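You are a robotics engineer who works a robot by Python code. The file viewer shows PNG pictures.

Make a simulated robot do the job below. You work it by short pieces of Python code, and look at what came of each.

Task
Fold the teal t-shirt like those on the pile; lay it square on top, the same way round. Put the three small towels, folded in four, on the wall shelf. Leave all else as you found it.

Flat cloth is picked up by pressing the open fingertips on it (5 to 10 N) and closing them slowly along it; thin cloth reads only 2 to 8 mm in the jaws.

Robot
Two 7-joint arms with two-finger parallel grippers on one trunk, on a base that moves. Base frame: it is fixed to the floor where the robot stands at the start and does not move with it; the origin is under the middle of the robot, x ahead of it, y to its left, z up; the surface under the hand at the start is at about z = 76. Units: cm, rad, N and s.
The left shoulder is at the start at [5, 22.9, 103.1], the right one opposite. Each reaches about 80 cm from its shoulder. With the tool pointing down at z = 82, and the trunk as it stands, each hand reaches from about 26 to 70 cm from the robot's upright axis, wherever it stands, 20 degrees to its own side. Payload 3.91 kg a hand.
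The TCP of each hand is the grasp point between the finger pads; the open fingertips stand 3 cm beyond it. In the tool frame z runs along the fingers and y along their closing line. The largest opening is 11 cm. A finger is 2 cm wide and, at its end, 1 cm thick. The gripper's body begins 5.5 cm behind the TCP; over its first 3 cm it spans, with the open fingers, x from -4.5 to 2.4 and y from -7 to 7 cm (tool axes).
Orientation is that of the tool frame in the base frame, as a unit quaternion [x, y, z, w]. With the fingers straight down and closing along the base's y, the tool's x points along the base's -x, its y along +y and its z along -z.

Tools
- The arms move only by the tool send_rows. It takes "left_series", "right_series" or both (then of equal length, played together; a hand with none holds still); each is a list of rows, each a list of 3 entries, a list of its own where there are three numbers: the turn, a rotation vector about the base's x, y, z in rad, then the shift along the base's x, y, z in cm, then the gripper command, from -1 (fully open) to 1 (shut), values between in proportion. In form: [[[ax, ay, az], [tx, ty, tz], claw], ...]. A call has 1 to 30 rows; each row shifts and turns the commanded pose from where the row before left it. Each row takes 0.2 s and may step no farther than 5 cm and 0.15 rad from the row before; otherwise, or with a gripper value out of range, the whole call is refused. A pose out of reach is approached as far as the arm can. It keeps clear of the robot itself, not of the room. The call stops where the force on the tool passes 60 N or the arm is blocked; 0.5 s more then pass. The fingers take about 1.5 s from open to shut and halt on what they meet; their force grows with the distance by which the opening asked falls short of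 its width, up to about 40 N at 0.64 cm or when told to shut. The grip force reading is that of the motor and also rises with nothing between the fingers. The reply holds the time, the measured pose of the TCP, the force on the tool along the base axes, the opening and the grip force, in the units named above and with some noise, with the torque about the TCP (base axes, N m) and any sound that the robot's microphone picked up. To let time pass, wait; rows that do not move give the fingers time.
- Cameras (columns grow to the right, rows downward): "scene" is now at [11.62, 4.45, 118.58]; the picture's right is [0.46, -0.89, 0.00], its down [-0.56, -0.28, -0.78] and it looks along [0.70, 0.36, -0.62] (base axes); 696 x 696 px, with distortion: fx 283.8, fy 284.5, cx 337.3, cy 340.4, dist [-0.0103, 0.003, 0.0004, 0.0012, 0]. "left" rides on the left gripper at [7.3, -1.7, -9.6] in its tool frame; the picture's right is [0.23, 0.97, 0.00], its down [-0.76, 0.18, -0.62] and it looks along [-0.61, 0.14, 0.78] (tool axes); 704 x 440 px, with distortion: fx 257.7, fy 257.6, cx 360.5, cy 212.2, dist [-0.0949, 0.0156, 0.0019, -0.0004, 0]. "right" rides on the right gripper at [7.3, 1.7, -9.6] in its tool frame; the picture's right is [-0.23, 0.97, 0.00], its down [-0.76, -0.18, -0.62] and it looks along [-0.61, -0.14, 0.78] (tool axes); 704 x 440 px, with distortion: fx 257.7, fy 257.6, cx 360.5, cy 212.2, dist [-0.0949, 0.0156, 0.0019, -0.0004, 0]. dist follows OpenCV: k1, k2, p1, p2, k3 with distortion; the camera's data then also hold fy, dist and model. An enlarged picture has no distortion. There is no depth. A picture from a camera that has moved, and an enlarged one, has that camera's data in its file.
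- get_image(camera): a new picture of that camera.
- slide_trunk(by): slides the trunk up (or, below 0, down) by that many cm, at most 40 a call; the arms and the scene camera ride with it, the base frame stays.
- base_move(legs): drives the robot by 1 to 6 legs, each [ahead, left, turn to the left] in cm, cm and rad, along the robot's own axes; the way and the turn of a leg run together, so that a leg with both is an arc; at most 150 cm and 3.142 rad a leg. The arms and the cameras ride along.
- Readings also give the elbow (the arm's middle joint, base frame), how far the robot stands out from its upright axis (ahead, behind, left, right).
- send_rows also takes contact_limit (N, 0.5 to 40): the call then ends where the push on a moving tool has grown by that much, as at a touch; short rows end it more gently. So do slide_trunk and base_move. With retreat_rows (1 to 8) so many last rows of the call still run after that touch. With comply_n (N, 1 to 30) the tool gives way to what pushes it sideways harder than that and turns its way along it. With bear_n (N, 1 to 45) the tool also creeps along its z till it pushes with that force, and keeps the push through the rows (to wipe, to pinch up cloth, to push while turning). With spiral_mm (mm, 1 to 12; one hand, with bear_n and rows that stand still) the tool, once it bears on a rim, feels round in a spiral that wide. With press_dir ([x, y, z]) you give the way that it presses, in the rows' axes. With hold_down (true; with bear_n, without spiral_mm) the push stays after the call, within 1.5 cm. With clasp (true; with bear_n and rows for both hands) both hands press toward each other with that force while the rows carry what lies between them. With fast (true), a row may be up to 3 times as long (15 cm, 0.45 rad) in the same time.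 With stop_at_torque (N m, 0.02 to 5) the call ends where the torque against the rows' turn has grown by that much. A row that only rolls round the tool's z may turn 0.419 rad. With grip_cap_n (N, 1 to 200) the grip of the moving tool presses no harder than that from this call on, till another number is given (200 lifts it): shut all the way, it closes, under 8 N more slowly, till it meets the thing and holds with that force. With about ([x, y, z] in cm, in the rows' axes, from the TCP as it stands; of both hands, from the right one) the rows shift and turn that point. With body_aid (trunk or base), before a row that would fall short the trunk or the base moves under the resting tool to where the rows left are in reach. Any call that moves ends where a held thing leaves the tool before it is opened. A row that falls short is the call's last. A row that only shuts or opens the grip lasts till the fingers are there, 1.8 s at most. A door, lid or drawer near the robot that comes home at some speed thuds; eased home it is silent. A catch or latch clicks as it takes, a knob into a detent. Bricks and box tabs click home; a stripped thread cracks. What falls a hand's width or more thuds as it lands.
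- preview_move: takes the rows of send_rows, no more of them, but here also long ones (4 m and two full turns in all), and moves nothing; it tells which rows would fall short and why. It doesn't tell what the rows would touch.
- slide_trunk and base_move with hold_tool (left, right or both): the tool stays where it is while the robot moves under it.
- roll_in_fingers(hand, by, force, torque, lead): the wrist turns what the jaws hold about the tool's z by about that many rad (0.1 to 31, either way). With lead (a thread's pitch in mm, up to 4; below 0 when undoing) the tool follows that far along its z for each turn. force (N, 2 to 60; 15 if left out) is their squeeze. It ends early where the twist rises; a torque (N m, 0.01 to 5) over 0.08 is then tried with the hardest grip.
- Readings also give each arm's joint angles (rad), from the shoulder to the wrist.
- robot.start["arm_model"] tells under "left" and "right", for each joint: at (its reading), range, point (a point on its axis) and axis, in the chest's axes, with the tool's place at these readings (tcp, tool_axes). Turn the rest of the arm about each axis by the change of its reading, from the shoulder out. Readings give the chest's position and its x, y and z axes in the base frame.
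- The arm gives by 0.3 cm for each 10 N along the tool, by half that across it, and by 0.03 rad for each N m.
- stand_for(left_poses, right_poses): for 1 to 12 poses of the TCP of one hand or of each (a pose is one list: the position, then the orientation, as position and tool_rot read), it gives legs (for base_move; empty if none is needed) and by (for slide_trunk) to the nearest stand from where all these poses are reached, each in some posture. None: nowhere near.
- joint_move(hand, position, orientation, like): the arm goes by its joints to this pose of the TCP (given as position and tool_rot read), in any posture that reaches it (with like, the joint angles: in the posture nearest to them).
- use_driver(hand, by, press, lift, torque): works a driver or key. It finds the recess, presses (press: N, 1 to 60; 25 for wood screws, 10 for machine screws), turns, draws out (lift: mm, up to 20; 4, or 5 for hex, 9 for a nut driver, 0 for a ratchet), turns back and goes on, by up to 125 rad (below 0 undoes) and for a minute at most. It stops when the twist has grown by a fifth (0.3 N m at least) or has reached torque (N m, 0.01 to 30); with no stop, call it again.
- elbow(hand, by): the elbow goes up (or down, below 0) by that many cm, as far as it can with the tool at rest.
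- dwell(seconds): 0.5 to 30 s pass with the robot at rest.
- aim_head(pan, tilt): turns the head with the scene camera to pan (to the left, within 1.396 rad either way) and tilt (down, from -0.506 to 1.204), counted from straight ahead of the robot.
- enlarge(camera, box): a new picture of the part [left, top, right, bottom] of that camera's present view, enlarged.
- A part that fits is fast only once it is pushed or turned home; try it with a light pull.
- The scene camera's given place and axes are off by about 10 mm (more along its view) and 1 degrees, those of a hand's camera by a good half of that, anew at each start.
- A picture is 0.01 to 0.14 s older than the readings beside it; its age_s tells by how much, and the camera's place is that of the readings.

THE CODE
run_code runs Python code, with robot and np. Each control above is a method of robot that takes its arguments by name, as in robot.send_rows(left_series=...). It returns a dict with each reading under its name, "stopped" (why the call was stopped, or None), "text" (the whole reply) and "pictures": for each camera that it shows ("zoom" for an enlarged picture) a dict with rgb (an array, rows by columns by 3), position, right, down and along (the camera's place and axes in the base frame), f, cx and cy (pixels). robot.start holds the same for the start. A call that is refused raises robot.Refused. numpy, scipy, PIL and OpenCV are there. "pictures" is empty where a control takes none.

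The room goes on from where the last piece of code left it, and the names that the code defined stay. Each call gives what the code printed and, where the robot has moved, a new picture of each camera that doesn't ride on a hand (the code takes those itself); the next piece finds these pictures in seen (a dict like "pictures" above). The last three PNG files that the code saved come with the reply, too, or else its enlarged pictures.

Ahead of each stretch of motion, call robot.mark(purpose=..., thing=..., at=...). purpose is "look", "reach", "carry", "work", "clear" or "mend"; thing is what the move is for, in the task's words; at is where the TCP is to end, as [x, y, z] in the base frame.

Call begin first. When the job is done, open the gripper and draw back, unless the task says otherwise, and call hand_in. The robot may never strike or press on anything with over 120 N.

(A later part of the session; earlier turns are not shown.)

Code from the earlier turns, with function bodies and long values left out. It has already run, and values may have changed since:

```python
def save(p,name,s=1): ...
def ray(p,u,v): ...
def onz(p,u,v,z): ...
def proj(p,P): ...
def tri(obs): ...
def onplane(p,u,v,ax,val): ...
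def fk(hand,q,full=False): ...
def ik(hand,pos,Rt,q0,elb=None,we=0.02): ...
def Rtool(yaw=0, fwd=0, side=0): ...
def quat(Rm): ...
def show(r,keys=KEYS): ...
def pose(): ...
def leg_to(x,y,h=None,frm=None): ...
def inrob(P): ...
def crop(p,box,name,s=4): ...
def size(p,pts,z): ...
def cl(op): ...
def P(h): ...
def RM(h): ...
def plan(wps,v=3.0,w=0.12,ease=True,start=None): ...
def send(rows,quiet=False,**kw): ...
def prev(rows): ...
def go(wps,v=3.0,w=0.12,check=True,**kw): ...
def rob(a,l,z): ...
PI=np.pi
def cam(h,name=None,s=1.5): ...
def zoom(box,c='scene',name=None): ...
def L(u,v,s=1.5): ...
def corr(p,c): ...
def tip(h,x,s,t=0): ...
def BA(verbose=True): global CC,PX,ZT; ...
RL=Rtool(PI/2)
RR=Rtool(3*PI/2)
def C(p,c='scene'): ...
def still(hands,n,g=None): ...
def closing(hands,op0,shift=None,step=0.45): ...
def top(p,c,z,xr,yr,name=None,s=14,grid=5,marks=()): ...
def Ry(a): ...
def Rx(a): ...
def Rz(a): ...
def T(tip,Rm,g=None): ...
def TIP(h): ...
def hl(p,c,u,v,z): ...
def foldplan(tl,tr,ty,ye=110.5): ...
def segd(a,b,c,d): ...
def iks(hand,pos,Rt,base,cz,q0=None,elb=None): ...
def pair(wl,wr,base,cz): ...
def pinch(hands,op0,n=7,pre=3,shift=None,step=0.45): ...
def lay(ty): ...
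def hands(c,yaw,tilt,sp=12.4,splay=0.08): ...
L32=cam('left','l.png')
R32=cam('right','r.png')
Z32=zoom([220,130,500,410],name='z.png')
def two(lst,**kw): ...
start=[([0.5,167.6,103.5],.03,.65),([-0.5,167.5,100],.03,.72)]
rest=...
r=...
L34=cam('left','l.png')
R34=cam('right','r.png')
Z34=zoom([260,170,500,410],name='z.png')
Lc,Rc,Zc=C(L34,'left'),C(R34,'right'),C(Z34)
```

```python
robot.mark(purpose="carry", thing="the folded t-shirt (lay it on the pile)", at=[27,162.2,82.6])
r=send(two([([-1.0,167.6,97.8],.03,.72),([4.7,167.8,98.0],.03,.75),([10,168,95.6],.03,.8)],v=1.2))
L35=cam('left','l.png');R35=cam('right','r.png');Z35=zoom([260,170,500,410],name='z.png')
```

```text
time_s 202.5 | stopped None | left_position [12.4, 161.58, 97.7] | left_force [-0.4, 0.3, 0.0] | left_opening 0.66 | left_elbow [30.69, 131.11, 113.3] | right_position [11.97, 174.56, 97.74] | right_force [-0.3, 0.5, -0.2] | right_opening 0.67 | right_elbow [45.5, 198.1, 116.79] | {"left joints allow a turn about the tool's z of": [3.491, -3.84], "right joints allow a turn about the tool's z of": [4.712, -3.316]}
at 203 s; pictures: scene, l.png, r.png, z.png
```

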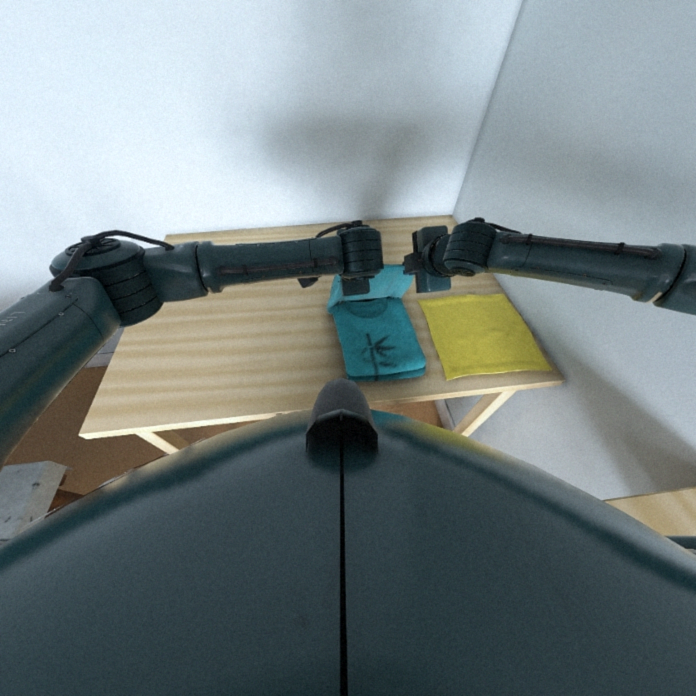

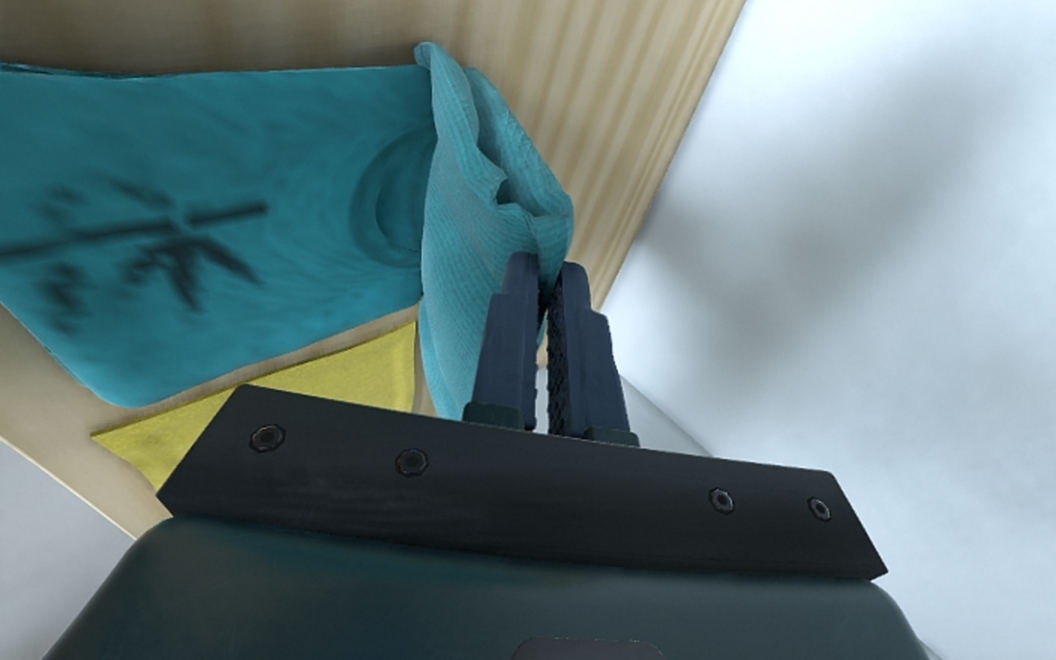

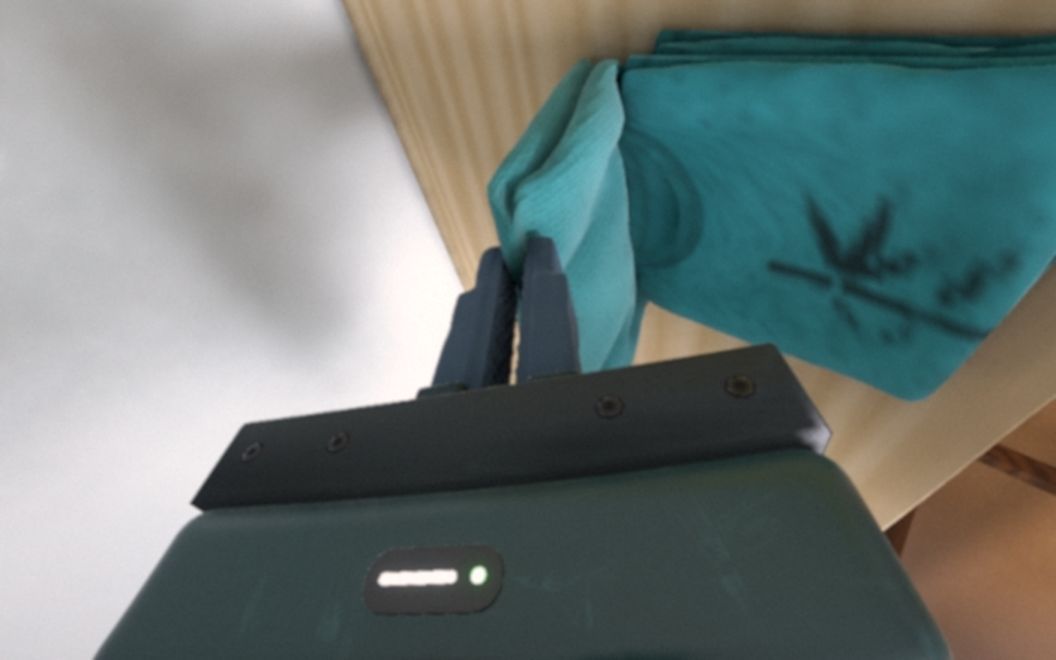

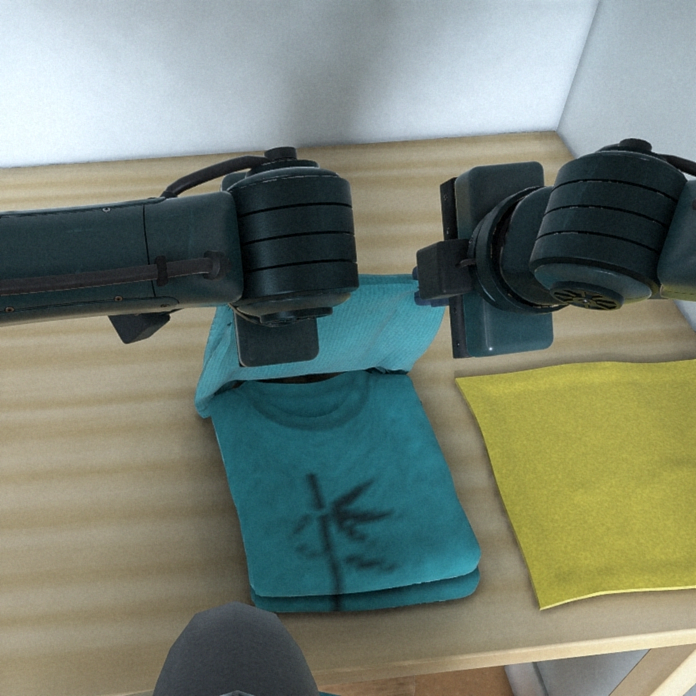

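```python
r=send(two([([15.6,168.2,91.0],.02,.87),([20.3,168.4,86.3],.02,.95)],v=1.2))
if r['right_elbow'][1]<202.5 and r['stopped'] is None:
    r=send(two([([24.4,168.5,81.5],.02,1.03)],v=1.0))
L36=cam('left','l.png');R36=cam('right','r.png');Z36=zoom([260,220,500,430],name='z.png')
```

```text
time_s 206.3 | stopped None | left_position [22.81, 161.98, 88.07] | left_force [-0.4, 0.2, 0.5] | left_opening 0.66 | left_elbow [33.29, 132.21, 106.71] | right_position [22.59, 174.88, 87.98] | right_force [-0.5, 0.9, 0.0] | right_opening 0.67 | right_elbow [52.19, 200.81, 109.71] | {"left joints allow a turn about the tool's z of": [4.014, -3.491], "right joints allow a turn about the tool's z of": [4.712, -3.665]}
time_s 209.0 | stopped None | left_position [27.15, 162.11, 82.99] | left_force [-0.6, 0.2, 1.8] | left_opening 0.69 | left_elbow [35.61, 134.1, 103.41] | right_position [26.85, 175.02, 83.11] | right_force [-1.1, 0.6, 0.6] | right_opening 0.67 | right_elbow [54.91, 200.6, 106.68] | {"left joints allow a turn about the tool's z of": [4.014, -3.142], "right joints allow a turn about the tool's z of": [4.887, -3.84]}
at 209 s; pictures: scene, l.png, r.png, z.png
```

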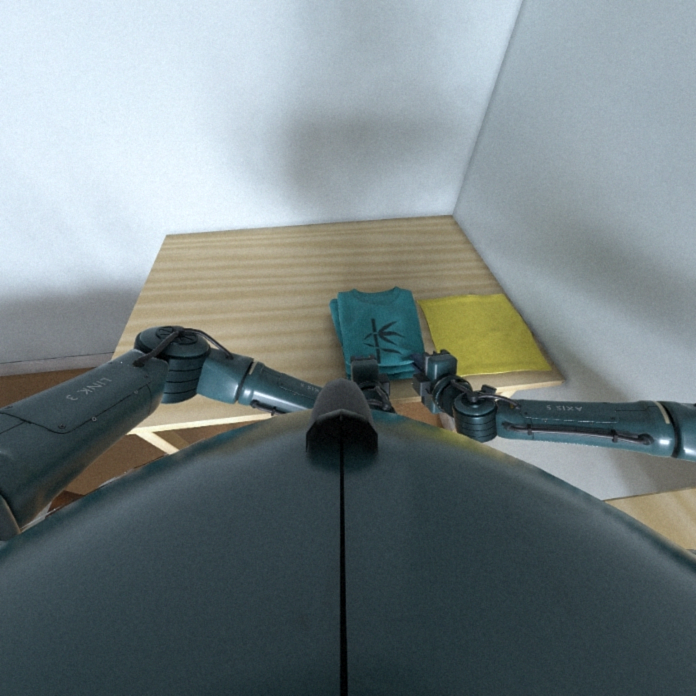

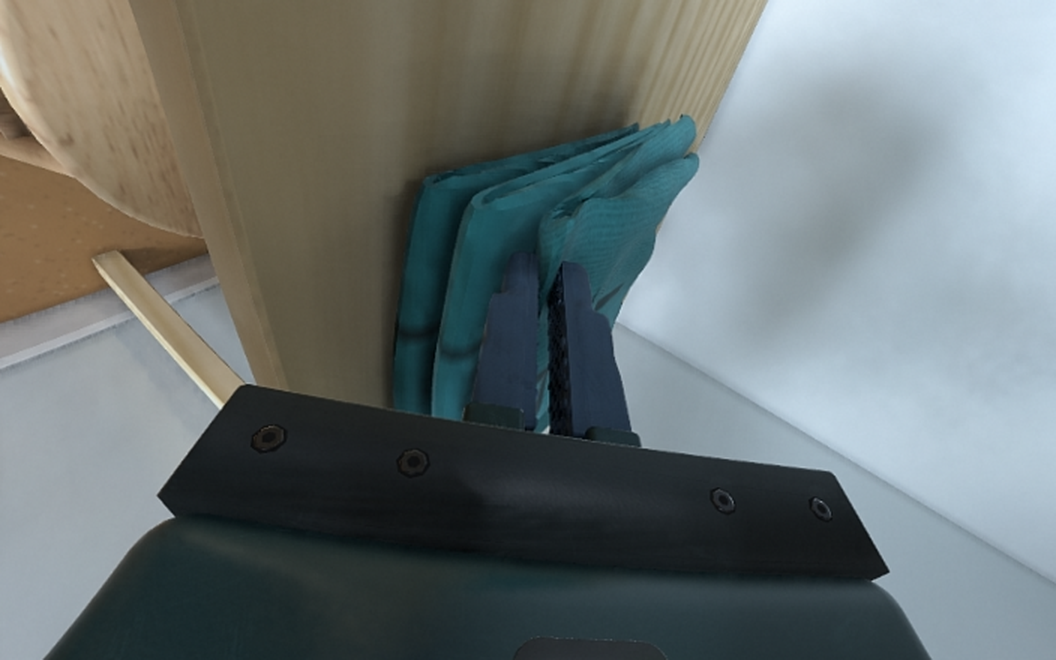

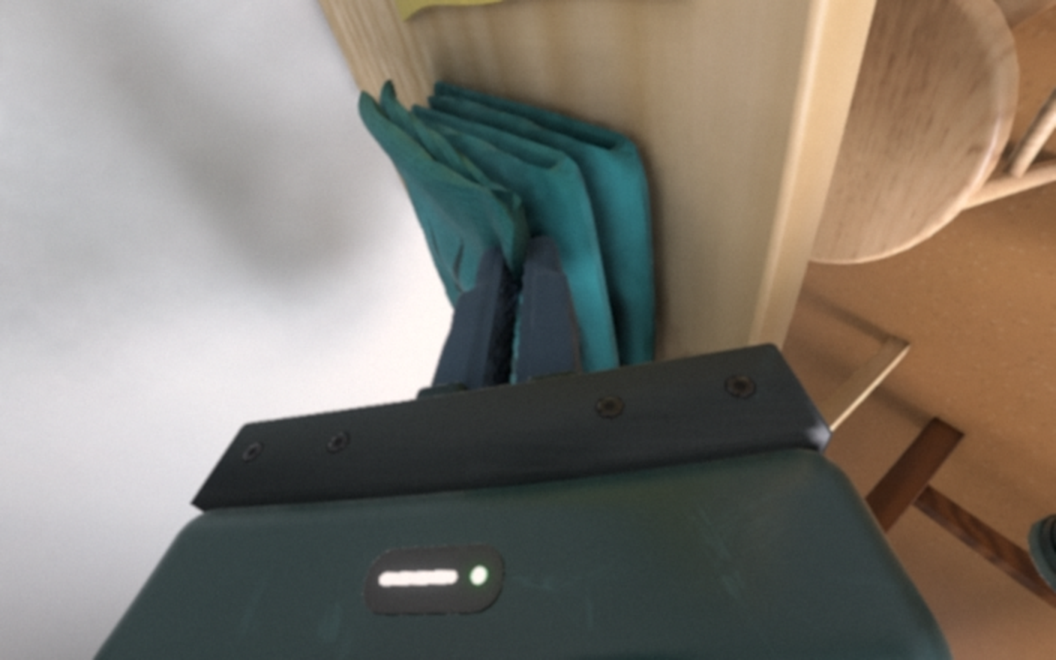

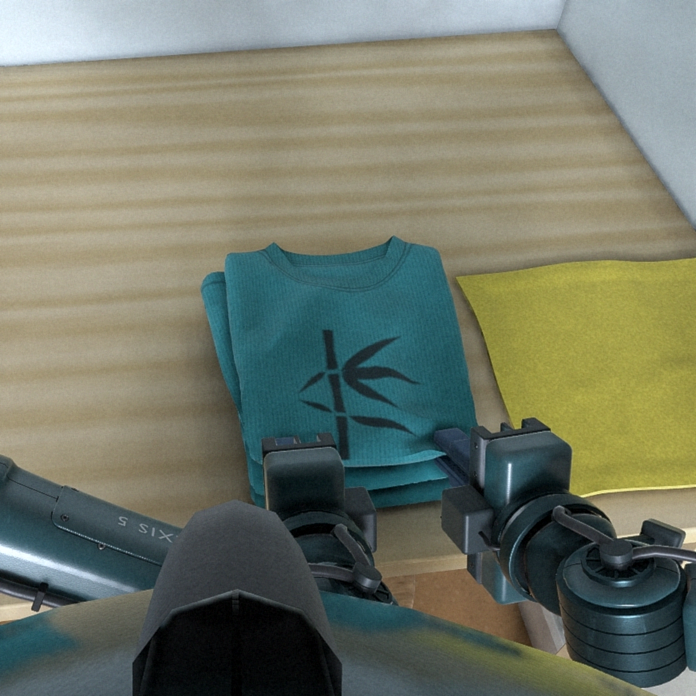

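```python
pile=[(5.1,158.2),(2.3,162.0),(2.6,172.7),(4.4,177.1),(25,177.9),(26.3,168.3),(25.5,159.1)]
_=top(Z36,'scene',81.6,(-4,32),(150,186),'t1.png',22,marks=pile)
Lc,Rc,Zc=C(L36,'left'),C(R36,'right'),C(Z36)
print('shL',tri([(Lc,*L(697,156)),(Zc,227,254)]),'hemL',tri([(Lc,*L(688,115)),(Zc,204,277)]),'shR',tri([(Rc,*L(362,92)),(Zc,438,249)]))
print('foldL',hl(L36,'left',545,217,81.5),'foldR',hl(R36,'right',519,196,81.5))
```

```text
shL (array([  2.22, 160.49,  81.89]), [0.26225628631588843, 0.26225628631594206]) hemL (array([  3.01, 158.09,  80.02]), [0.11274256423127971, 0.11274256423129797]) shR (array([  3.55, 179.88,  81.74]), [0.03335185793261449, 0.033351857932638534])
foldL [ 26.01 159.29  81.5 ] foldR [ 25.4  177.99  81.5 ]
at 209 s; pictures: t1.png
```

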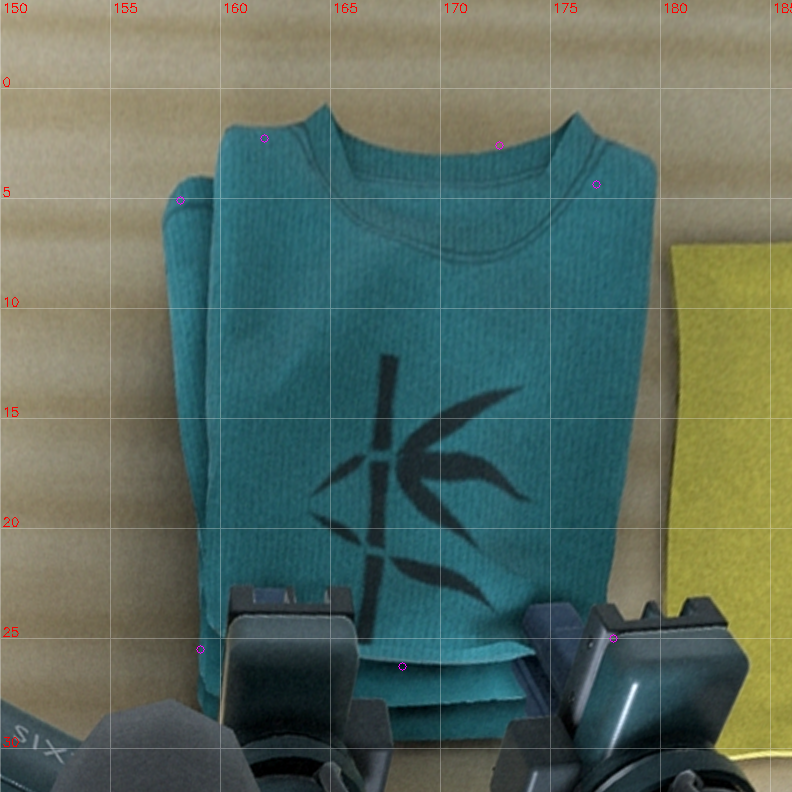

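```python
for z_ in(77,79,81):
    print(z_,'35: shL',hl(L35,'left',472,68,z_),'hemL',hl(L35,'left',425,42,z_),'shR',hl(R35,'right',585,60,z_),'hemR',hl(R35,'right',612,62,z_))
for z_ in(79,81):
    print(z_,'34: shL',hl(L34,'left',395,48,z_),'shR',hl(R34,'right',697,54,z_))
a=zoom([330,40,500,190],'left');b=zoom([220,30,450,190],'right');save(a,'l.png');save(b,'r.png')
z=zoom([315,275,435,395],name='z.png')
```

```text
77 35: shL [  0.44 158.76  77.  ] hemL [  4.43 157.53  77.  ] shR [ -2.27 176.96  77.  ] hemR [  0.26 176.76  77.  ]
79 35: shL [  1.98 158.37  79.  ] hemL [  5.66 157.23  79.  ] shR [ -0.51 177.41  79.  ] hemR [  1.82 177.23  79.  ]
81 35: shL [  3.53 157.98  81.  ] hemL [  6.89 156.93  81.  ] shR [  1.24 177.87  81.  ] hemR [  3.38 177.71  81.  ]
79 34: shL [ -3.92 158.09  79.  ] shR [ -2.88 176.35  79.  ]
81 34: shL [ -3.02 157.75  81.  ] shR [ -2.04 176.75  81.  ]
at 209 s; pictures: l.png, r.png, z.png
```

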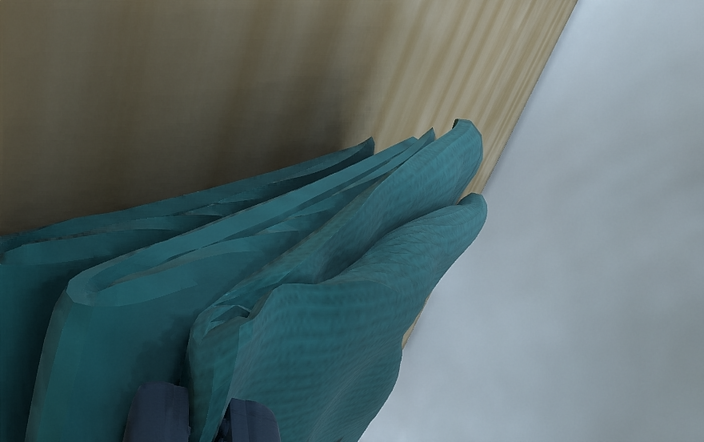

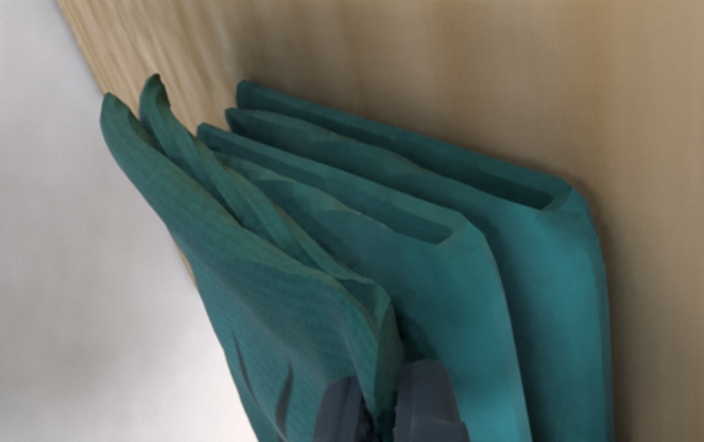

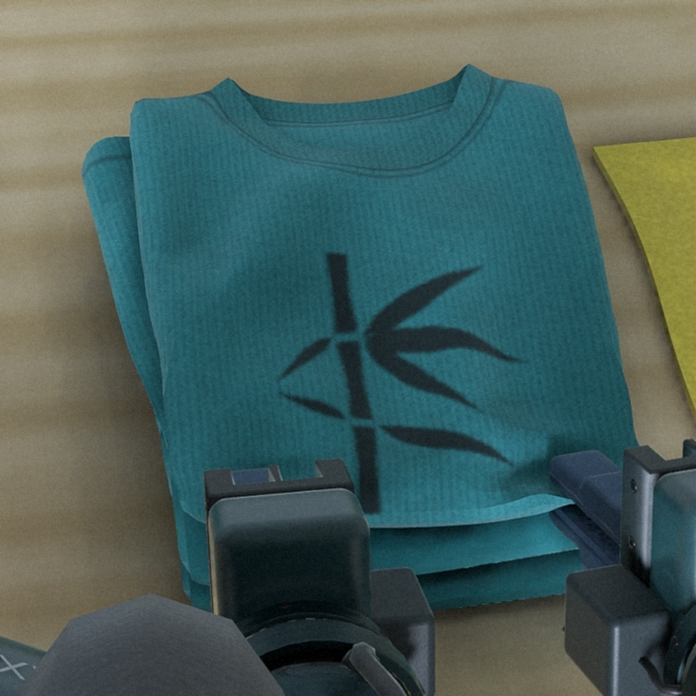

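```python
robot.mark(purpose="clear", thing="the folded t-shirt on the pile", at=[32,162,88])
r=send({h:[[[0,0,0],[0.15,0,0.25],cl(1.9)]]*2 for h in('left','right')},quiet=True)
r=go({h:[(P(h)+[2,0,0.1],None,None),(P(h)+[4,0,0.8],None,None),(P(h)+[5,dy,5],Ry(-.3)@RM(h),None)] for h,dy in(('left',-3),('right',0))},v=[0.8,0.8,1.8])
Z37=zoom([300,260,450,410],name='z.png');_=top(Z37,'scene',81.4,(-4,32),(150,186),'t1.png',22,marks=pile)
```

```text
preview 10 rows: every row is in reach
time_s 212.3 | stopped None | left_position [32.51, 159.14, 88.5] | left_force [-0.3, 0.1, 0.4] | left_opening 1.88 | left_elbow [34.4, 130.11, 104.6] | right_position [32.17, 175.08, 88.54] | right_force [-0.4, 0.4, 0.1] | right_opening 1.88 | right_elbow [56.09, 203.31, 111.5] | {"left joints allow a turn about the tool's z of": [4.189, -2.967], "right joints allow a turn about the tool's z of": [4.712, -3.491]}
at 212 s; pictures: scene, z.png, t1.png
```

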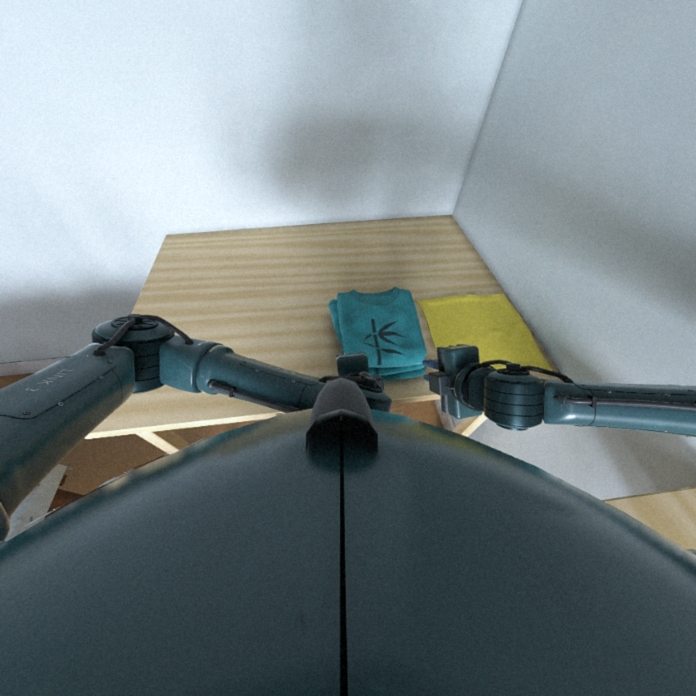

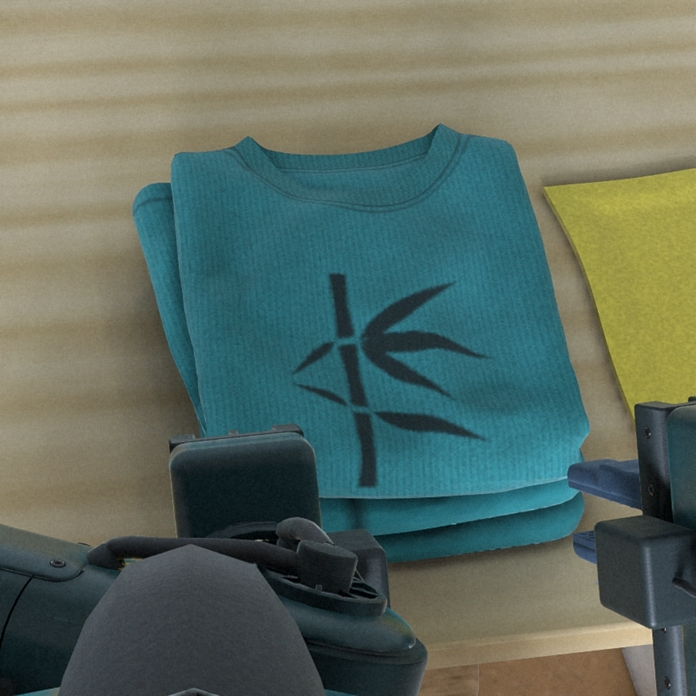

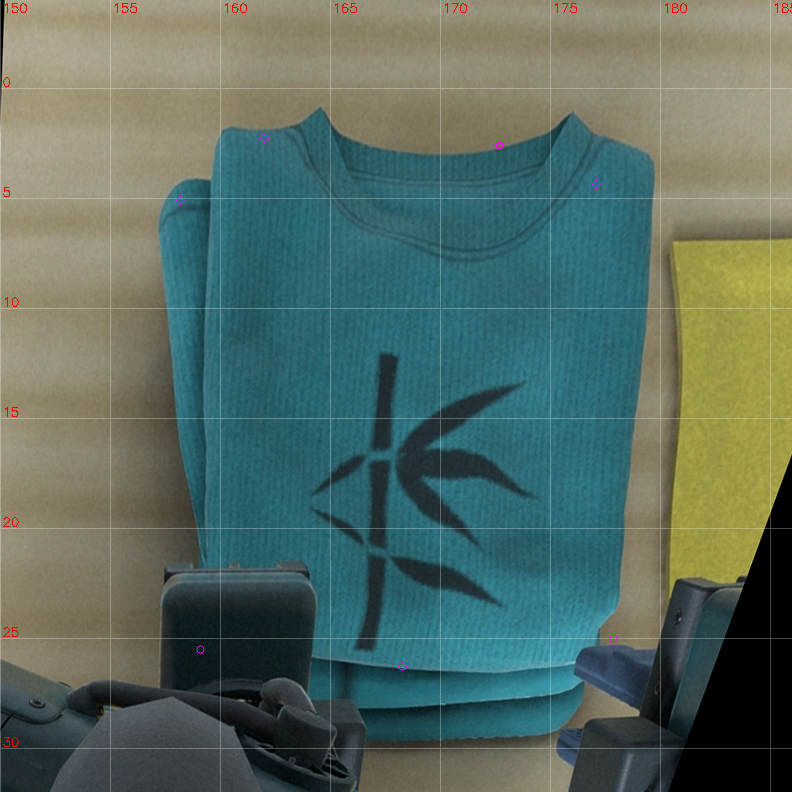

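```python
robot.mark(purpose="work", thing="the folded t-shirt (square it on the pile)", at=[7.5,160.5,84])
Rd=Ry(.42)@RL
r=go({'left':[T([18,160,86.5],Ry(.55)@RL,cl(0)),T([6.5,162.6,84],Rd,cl(0)),T([5.9,162.7,82.2],Rd,cl(0))]},v=[3,3,1.2])
r=send(still(['left'],4),bear_n=2,press_dir=[0,0,-1])
L38=cam('left','l.png');Z38=zoom([300,260,450,410],name='z.png')
```

```text
preview 12 rows: every row is in reach
time_s 214.9 | stopped None | left_position [7.1, 162.8, 84.92] | left_force [-0.5, 0.1, 0.3] | left_opening 0.0 | left_elbow [33.99, 141.02, 109.61] | right_position [32.16, 175.07, 88.52] | right_force [-0.3, 0.8, 0.2] | right_opening 1.88 | right_elbow [55.9, 203.32, 111.82] | {"left joints allow a turn about the tool's z of": [2.443, -3.665]}
time_s 216.0 | stopped None | left_position [7.14, 162.69, 84.64] | left_force [-0.4, 0.2, 0.4] | left_opening 0.0 | left_elbow [34.11, 141.01, 109.4] | right_position [32.16, 175.08, 88.53] | right_force [-0.1, 0.7, 0.1] | right_opening 1.88 | right_elbow [55.9, 203.32, 111.82] | {'left_mean force': [-0.36, 0.1, 0.43], 'right_mean force': [-0.19, 0.66, 0.16], "left joints allow a turn about the tool's z of": [2.443, -3.665]}
at 216 s; pictures: scene, l.png, z.png
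```

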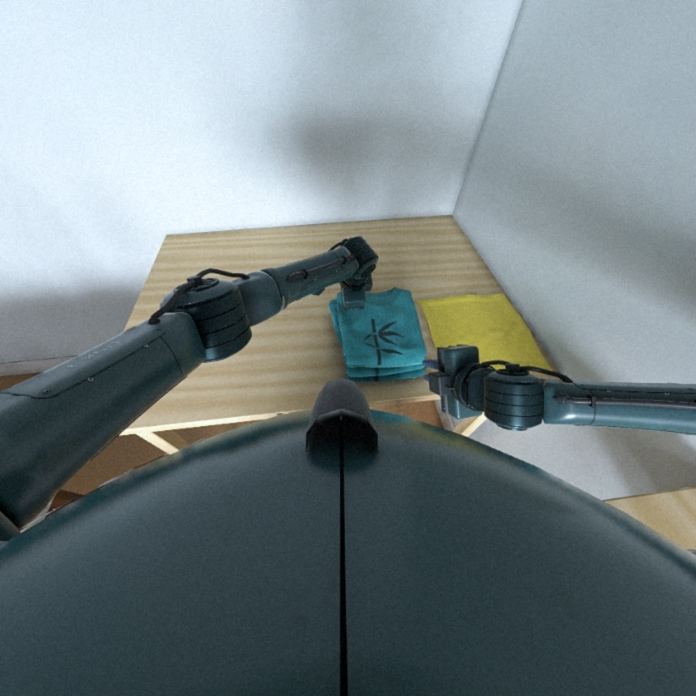

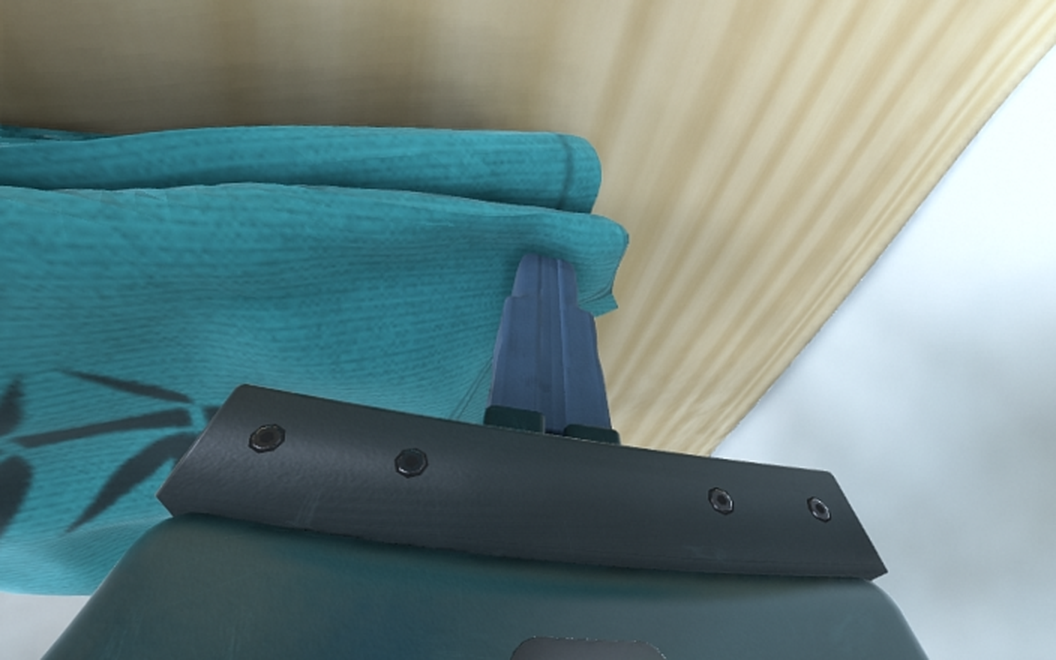

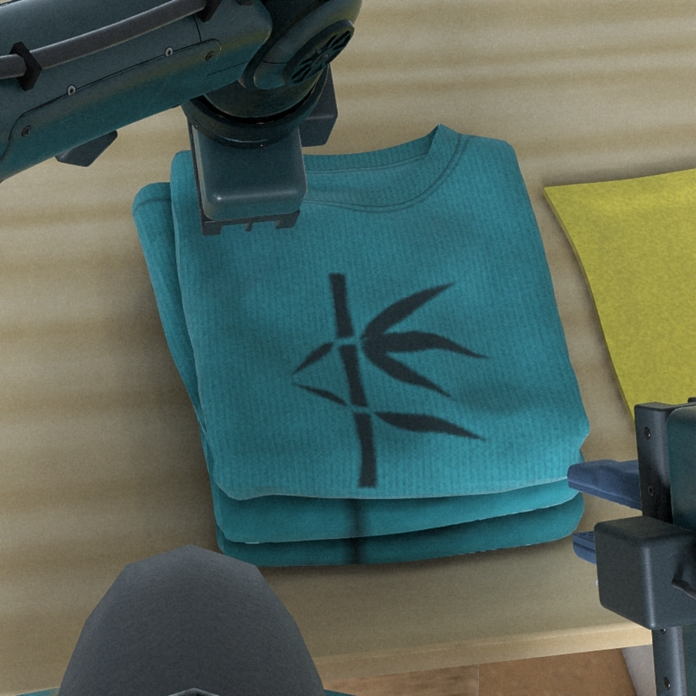

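```python
r=send({'left':[[[0,0,0],[0,0,-0.2],1]]*9},contact_limit=1.0)
t0=TIP('left');print(t0)
r=send({'left':[[[0,0,0],[0.11,-0.3,0],1]]*8},bear_n=1.5,press_dir=[0,0,-1])
L39=cam('left','l.png');Z39=zoom([300,260,450,410],name='z.png');_=top(Z39,'scene',81.4,(-4,32),(150,186),'t1.png',22,marks=pile)
```

```text
time_s 217.4 | stopped stopped in row 4 (left hand): the force on the tool changed by as much as was asked; the commanded pose now lies on the row's line, as far along as the tool got | left_position [7.12, 162.74, 84.14] | left_force [-0.5, 0.2, 1.8] | left_opening 0.0 | left_elbow [34.3, 141.3, 109.3] | right_position [32.17, 175.07, 88.53] | right_force [-0.1, 0.6, 0.0] | right_opening 1.88 | right_elbow [55.9, 203.32, 111.82] | {"left joints allow a turn about the tool's z of": [2.443, -3.665], 'stopped in row 4 (left hand)': "the force on the tool changed by as much as was asked; the commanded pose now lies on the row's line, as far along as the tool got"}
STOPPED stopped in row 4 (left hand): the force on the tool changed by as much as was asked; the commanded pose now lies on the row's line, as far along as the tool got
[  5.9 162.7  81.4]
time_s 219.3 | stopped None | left_position [7.97, 160.33, 84.2] | left_force [-0.5, 0.9, 1.3] | left_opening 0.0 | left_elbow [33.19, 137.09, 108.4] | right_position [32.17, 175.07, 88.53] | right_force [-0.3, 0.6, 0.0] | right_opening 1.88 | right_elbow [55.9, 203.32, 111.82] | {"left joints allow a turn about the tool's z of": [2.618, -3.84]}
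at 220 s; pictures: scene, l.png, z.png, t1.png
```

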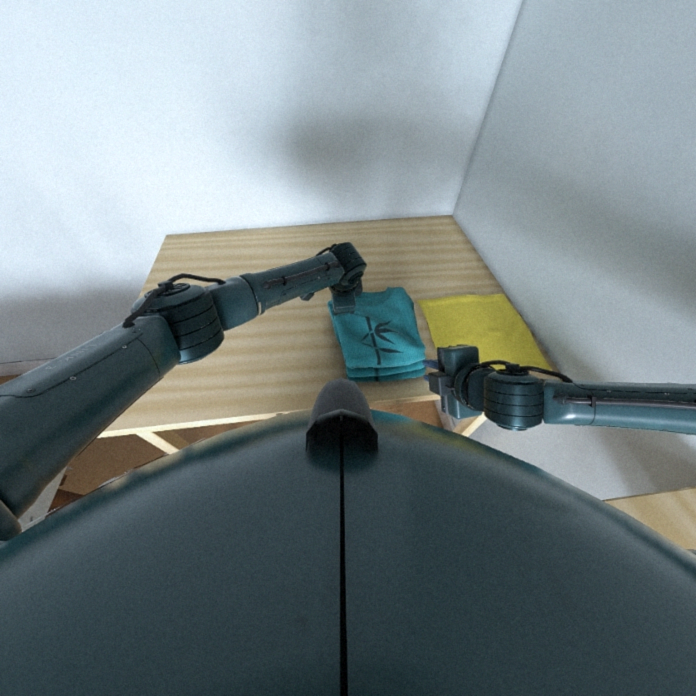

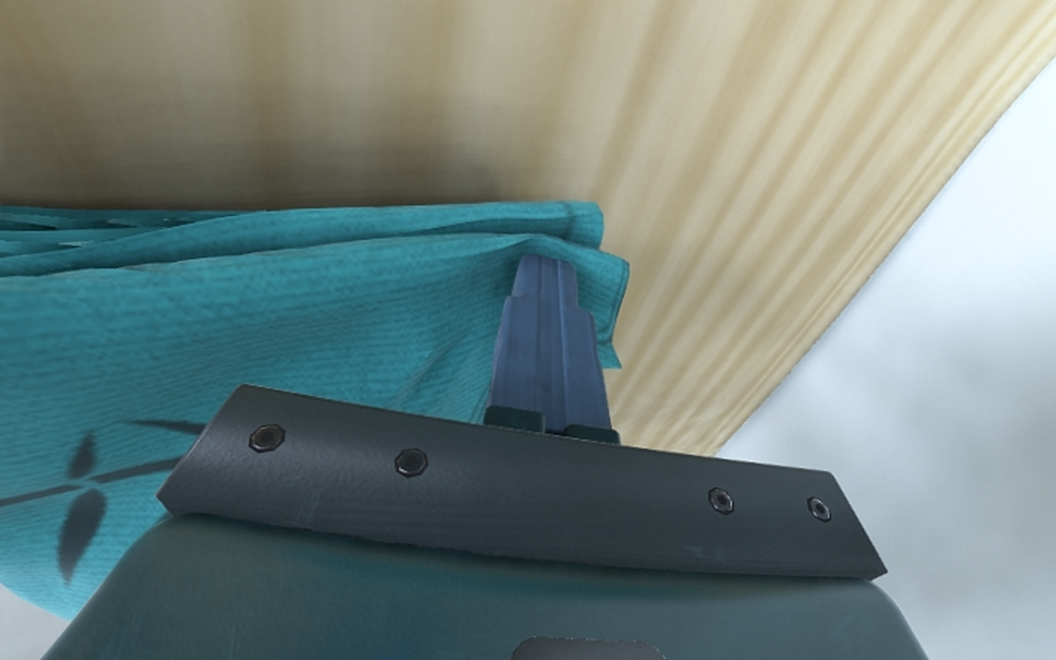

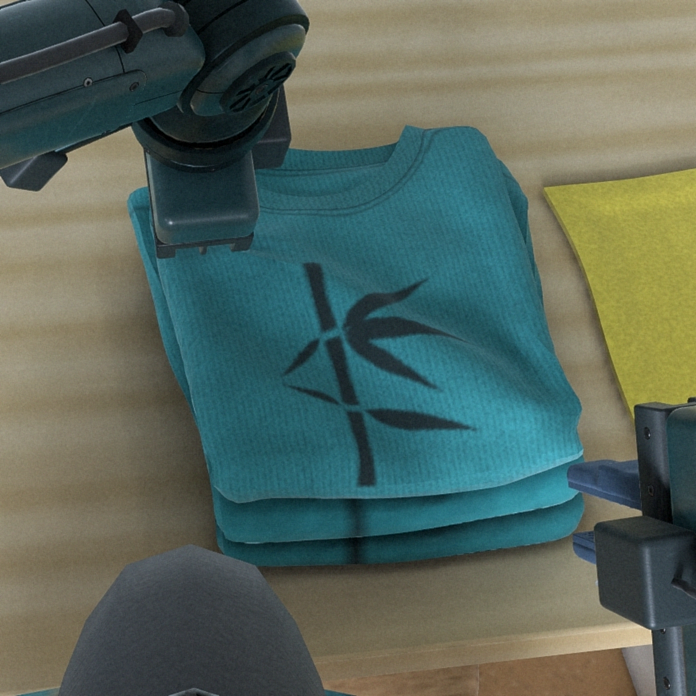

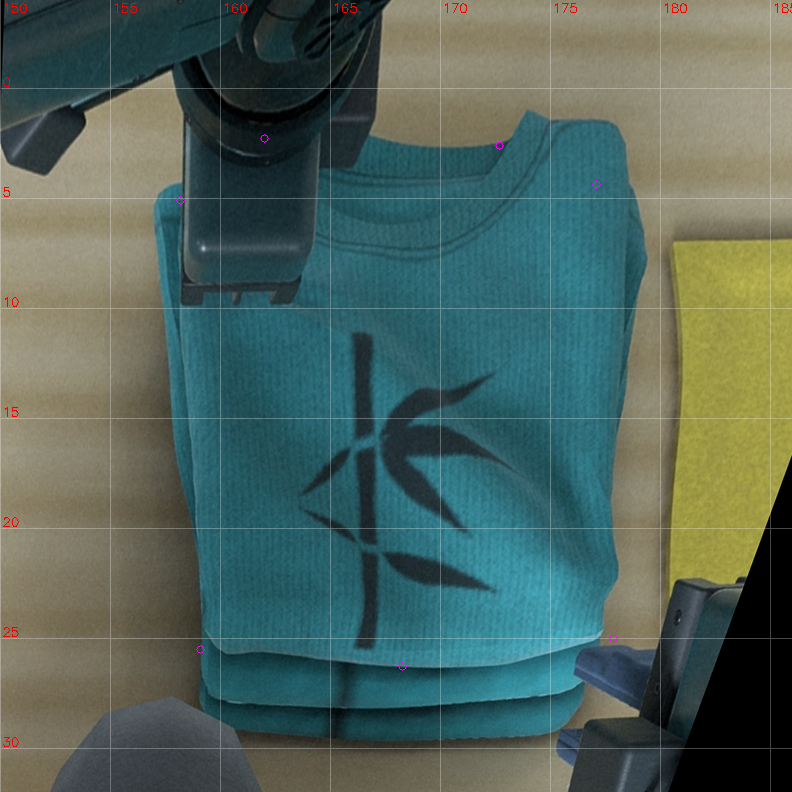

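```python
robot.mark(purpose="clear", thing="the folded t-shirt on the pile", at=[24,152,95])
r=go({'left':[(P('left')+[0,0,3],None,None),T([14,153,89],Ry(.3)@RL,cl(2)),T([22,150,91],Ry(.2)@RL,cl(3.4))]},v=[1.2,3,3])
L40=cam('left','l.png');Z40=zoom([300,260,450,410],name='z.png');_=top(Z40,'scene',81.6,(-4,32),(150,186),'t1.png',22,marks=pile)
R40=cam('right')
```

```text
preview 11 rows: every row is in reach
time_s 222.6 | stopped None | left_position [22.61, 149.96, 93.96] | left_force [-0.3, 0.0, 0.4] | left_opening 3.44 | left_elbow [33.39, 120.8, 109.7] | right_position [32.16, 175.08, 88.52] | right_force [-0.1, 0.6, 0.1] | right_opening 1.88 | right_elbow [55.9, 203.32, 111.82] | {"left joints allow a turn about the tool's z of": [2.967, -3.491]}
at 223 s; pictures: scene, l.png, z.png, t1.png
```

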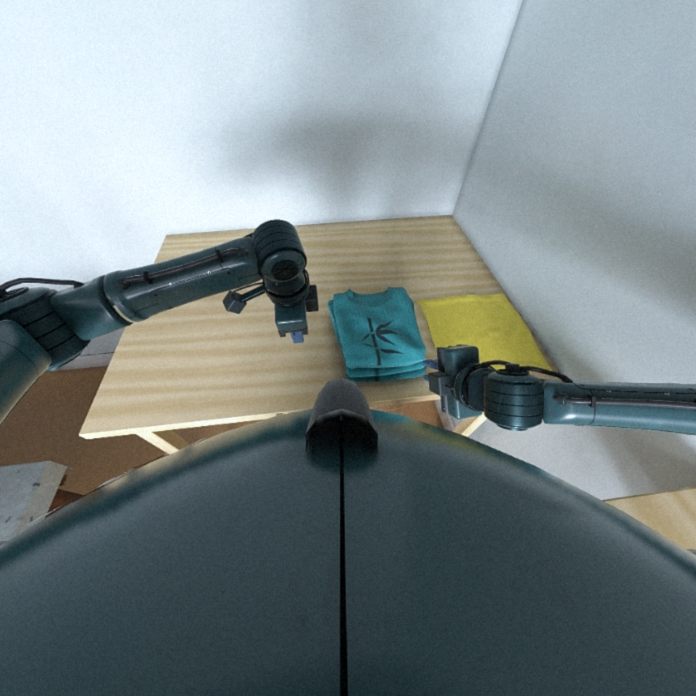

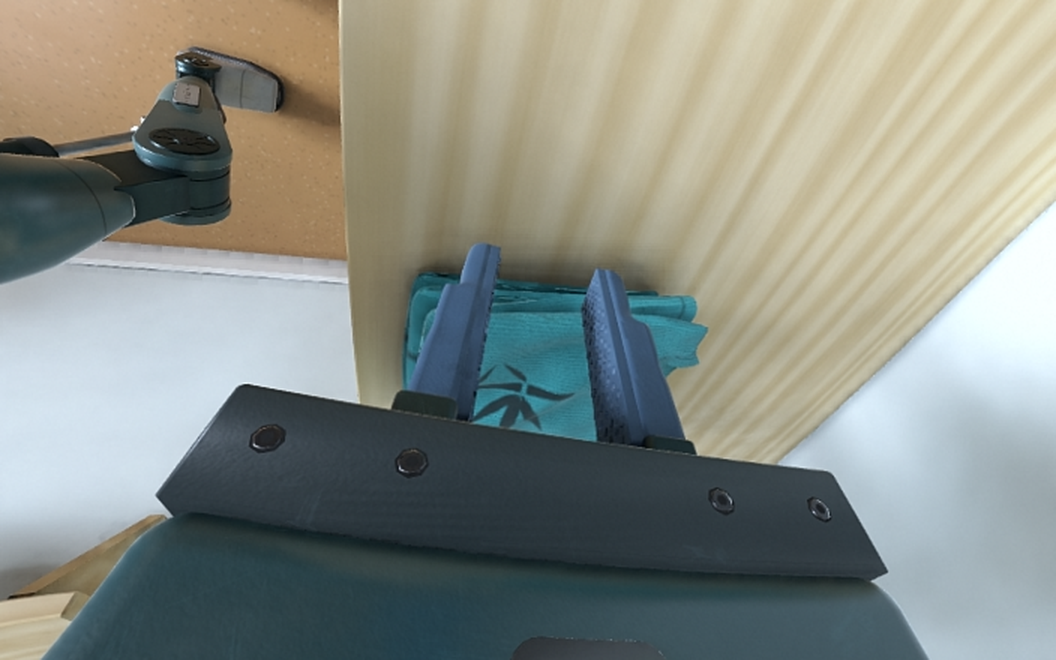

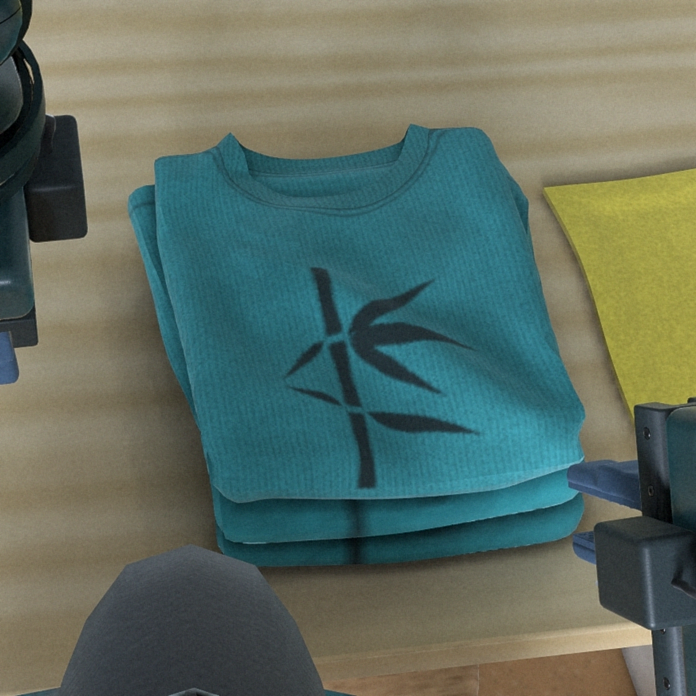

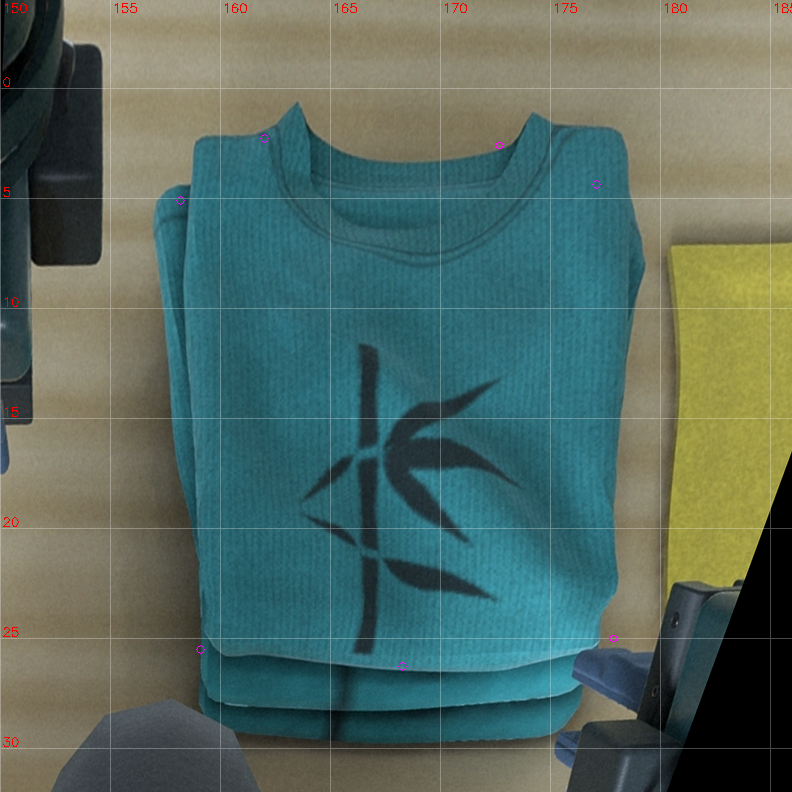

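```python
Zy=zoom([410,270,570,400]);_=top(Zy,'scene',ZT+.45,(-3,34),(176,214),'t1.png',20)
base=[61,158,np.radians(117)]
Ay=Ry(0)@Rtool(0);By=Rtool(PI)
for z_ in(76.5,92):
    print(pair(T([8,195,z_],Ay),T([25,195,z_],By),base,121.2))
```

```text
L err 0.0 m 0.73 j6 el [ 14.77 167.19 107.73] | R err 3.4 m 0.02 j2 el [ 55.9  188.94 108.3 ] wr_r [ 47.56  13.03 -22.06]| d 19.0
L err 0.0 m 0.41 j6 el [ 11.12 165.09 113.76] | R err 0.0 m 0.02 j2 el [ 54.8  191.16 115.05] wr_r [49.32 15.27 -7.2 ]| d 16.9
at 223 s; pictures: t1.png
```

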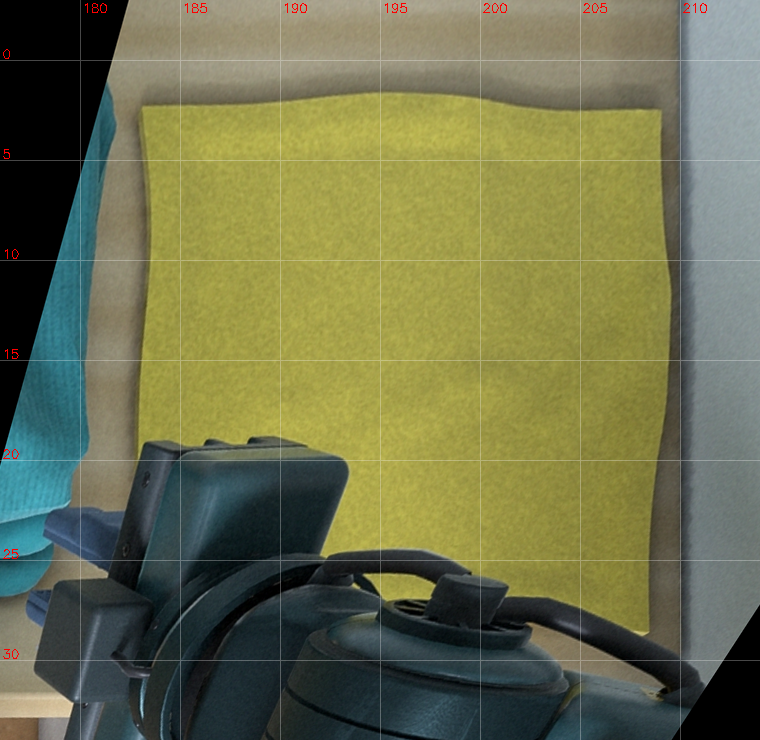

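```python
for base in([61,160,np.radians(125)],[60,162,np.radians(125)],[61,161,np.radians(132)]):
  for cz in(121.2,114):
    print(base,cz,pair(T([7,195.9,76.5],Ry(.05)@Rtool(0)),T([23.6,195.9,76.5],Ry(.1)@Rtool(PI)),base,cz))
```

```text
[61, 160, np.float64(2.181661564992912)] 121.2 L err 0.0 m 0.59 j4 el [ 17.9  169.1  107.97] | R err 0.0 m 0.15 j2 el [ 54.85 192.1  105.14] wr_r [ 49.61   8.24 -22.81]| d 16.7
[61, 160, np.float64(2.181661564992912)] 114 L err 0.0 m 0.59 j6 el [ 14.93 167.06 103.59] | R err 0.0 m 0.24 j2 el [ 55.82 195.14  99.85] wr_r [ 49.61   8.24 -15.61]| d 16.7
[60, 162, np.float64(2.181661564992912)] 121.2 L err 0.0 m 0.73 j6 el [ 14.84 168.07 107.67] | R err 0.0 m 0.21 j2 el [ 55.32 194.9  103.99] wr_r [ 47.4    8.57 -22.81]| d 16.7
[60, 162, np.float64(2.181661564992912)] 114 L err 0.0 m 0.58 j6 el [ 12.54 166.56 103.36] | R err 0.0 m 0.27 j2 el [ 55.81 197.59  99.01] wr_r [ 47.4    8.57 -15.61]| d 16.7
[61, 161, np.float64(2.303834612632515)] 121.2 L err 0.0 m 0.12 j4 el [ 23.86 172.79 109.53] | R err 0.0 m 0.37 j2 el [ 55.37 196.97 103.71] wr_r [ 49.5    2.8  -22.81]| d 15.1
[61, 161, np.float64(2.303834612632515)] 114 L err 0.0 m 0.61 j2 el [ 17.89 167.98 103.9 ] | R err 0.0 m 0.43 j2 el [ 55.64 199.48  99.  ] wr_r [ 49.5    2.8  -15.61]| d 16.7
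at 223 s; pictures: none, as the robot has not moved
```

```python
def before(wp,base):
    """the waypoint, now, that a drive to 'base' carries to wp"""
    p=pose();d=p[2]-base[2];Rd=Rz(d)
    pos=Rd@(wp[0]-np.array([base[0],base[1],0]))+np.array([p[0],p[1],0])
    return (pos,Rd@wp[1],wp[2])
base=[60.5,161,np.radians(124)]
Ay=Ry(.04)@Rtool(0);By=Ry(.08)@Rtool(PI)
wl=before(T([7,195.9,89],Ay,cl(4.2)),base);wr=before(T([23.6,195.9,89],By,cl(4.2)),base);print(wl[0],wr[0])
robot.mark(purpose="reach", thing="the yellow towel", at=[23.8,195.9,84])
r=go({'left':[((P('left')+wl[0])/2+[0,-2,0],Rz(-.3)@Ry(.1)@RL,cl(4.2)),wl],'right':[((P('right')+wr[0])/2+[2,0,4],Rz(-.35)@Ry(.35)@RR,cl(4.2)),wr]},v=3.2)
e=np.array(r['right_elbow']);rad=np.linalg.norm(e[:2]-pose()[:2]);print('elbow radius',rad)
if r['stopped'] is None and rad<41 and e[2]>100:
    r=robot.base_move(legs=[leg_to(*base)]);show(r)
    r=robot.aim_head(pan=0.25,tilt=0.9);show(r,['head pan, tilt'])
```

```text
[  7.04 134.97  92.  ] [ 18.02 147.57  91.99]
preview 12 rows: every row is in reach
time_s 225.6 | stopped None | left_position [7.05, 135.01, 91.99] | left_force [-0.2, 0.1, 0.4] | left_opening 4.05 | left_elbow [32.81, 119.28, 113.2] | right_position [18.1, 147.56, 92.0] | right_force [-0.2, 0.4, 0.0] | right_opening 4.17 | right_elbow [37.69, 172.21, 109.99] | {"left joints allow a turn about the tool's z of": [1.396, -4.712], "right joints allow a turn about the tool's z of": [3.142, -3.142]}
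elbow radius 36.6408406017111
time_s 235.4 | stopped stopped in leg 1: the robot was blocked (base on something outside, left, 0.04 m up); the commanded pose is now the measured one | left_position [3.72, 187.77, 91.98] | left_tool_rot [-0.063, 0.998, 0.0, -0.021] | left_force [-0.4, 0.4, 0.3] | left_opening 4.05 | left_joint angles [1.255, 0.541, -1.323, 1.082, 1.255, -1.51, -1.644] | left_elbow [12.31, 158.89, 113.18] | right_position [20.3, 189.76, 91.99] | right_tool_rot [0.997, 0.063, -0.038, 0.002] | right_force [0.0, 0.3, -0.3] | right_opening 4.17 | right_joint angles [1.168, -0.166, -1.278, 0.997, 1.033, -1.562, 0.103] | right_elbow [51.28, 194.99, 110.0] | robot x, y, heading [60.95, 159.51, 2.287] | stands out [65.0, 30.0, 44.0, 30.0] | chest position [60.99, 159.58, 121.28] | head pan, tilt [0.002, 0.901] | {'stops so far': 1, 'stopped in leg 1': 'the robot was blocked (base on something outside, left, 0.04 m up); the commanded pose is now the measured one'}
head pan, tilt [0.248, 0.901] | {'stops so far': 1}
at 237 s; pictures: scene
```

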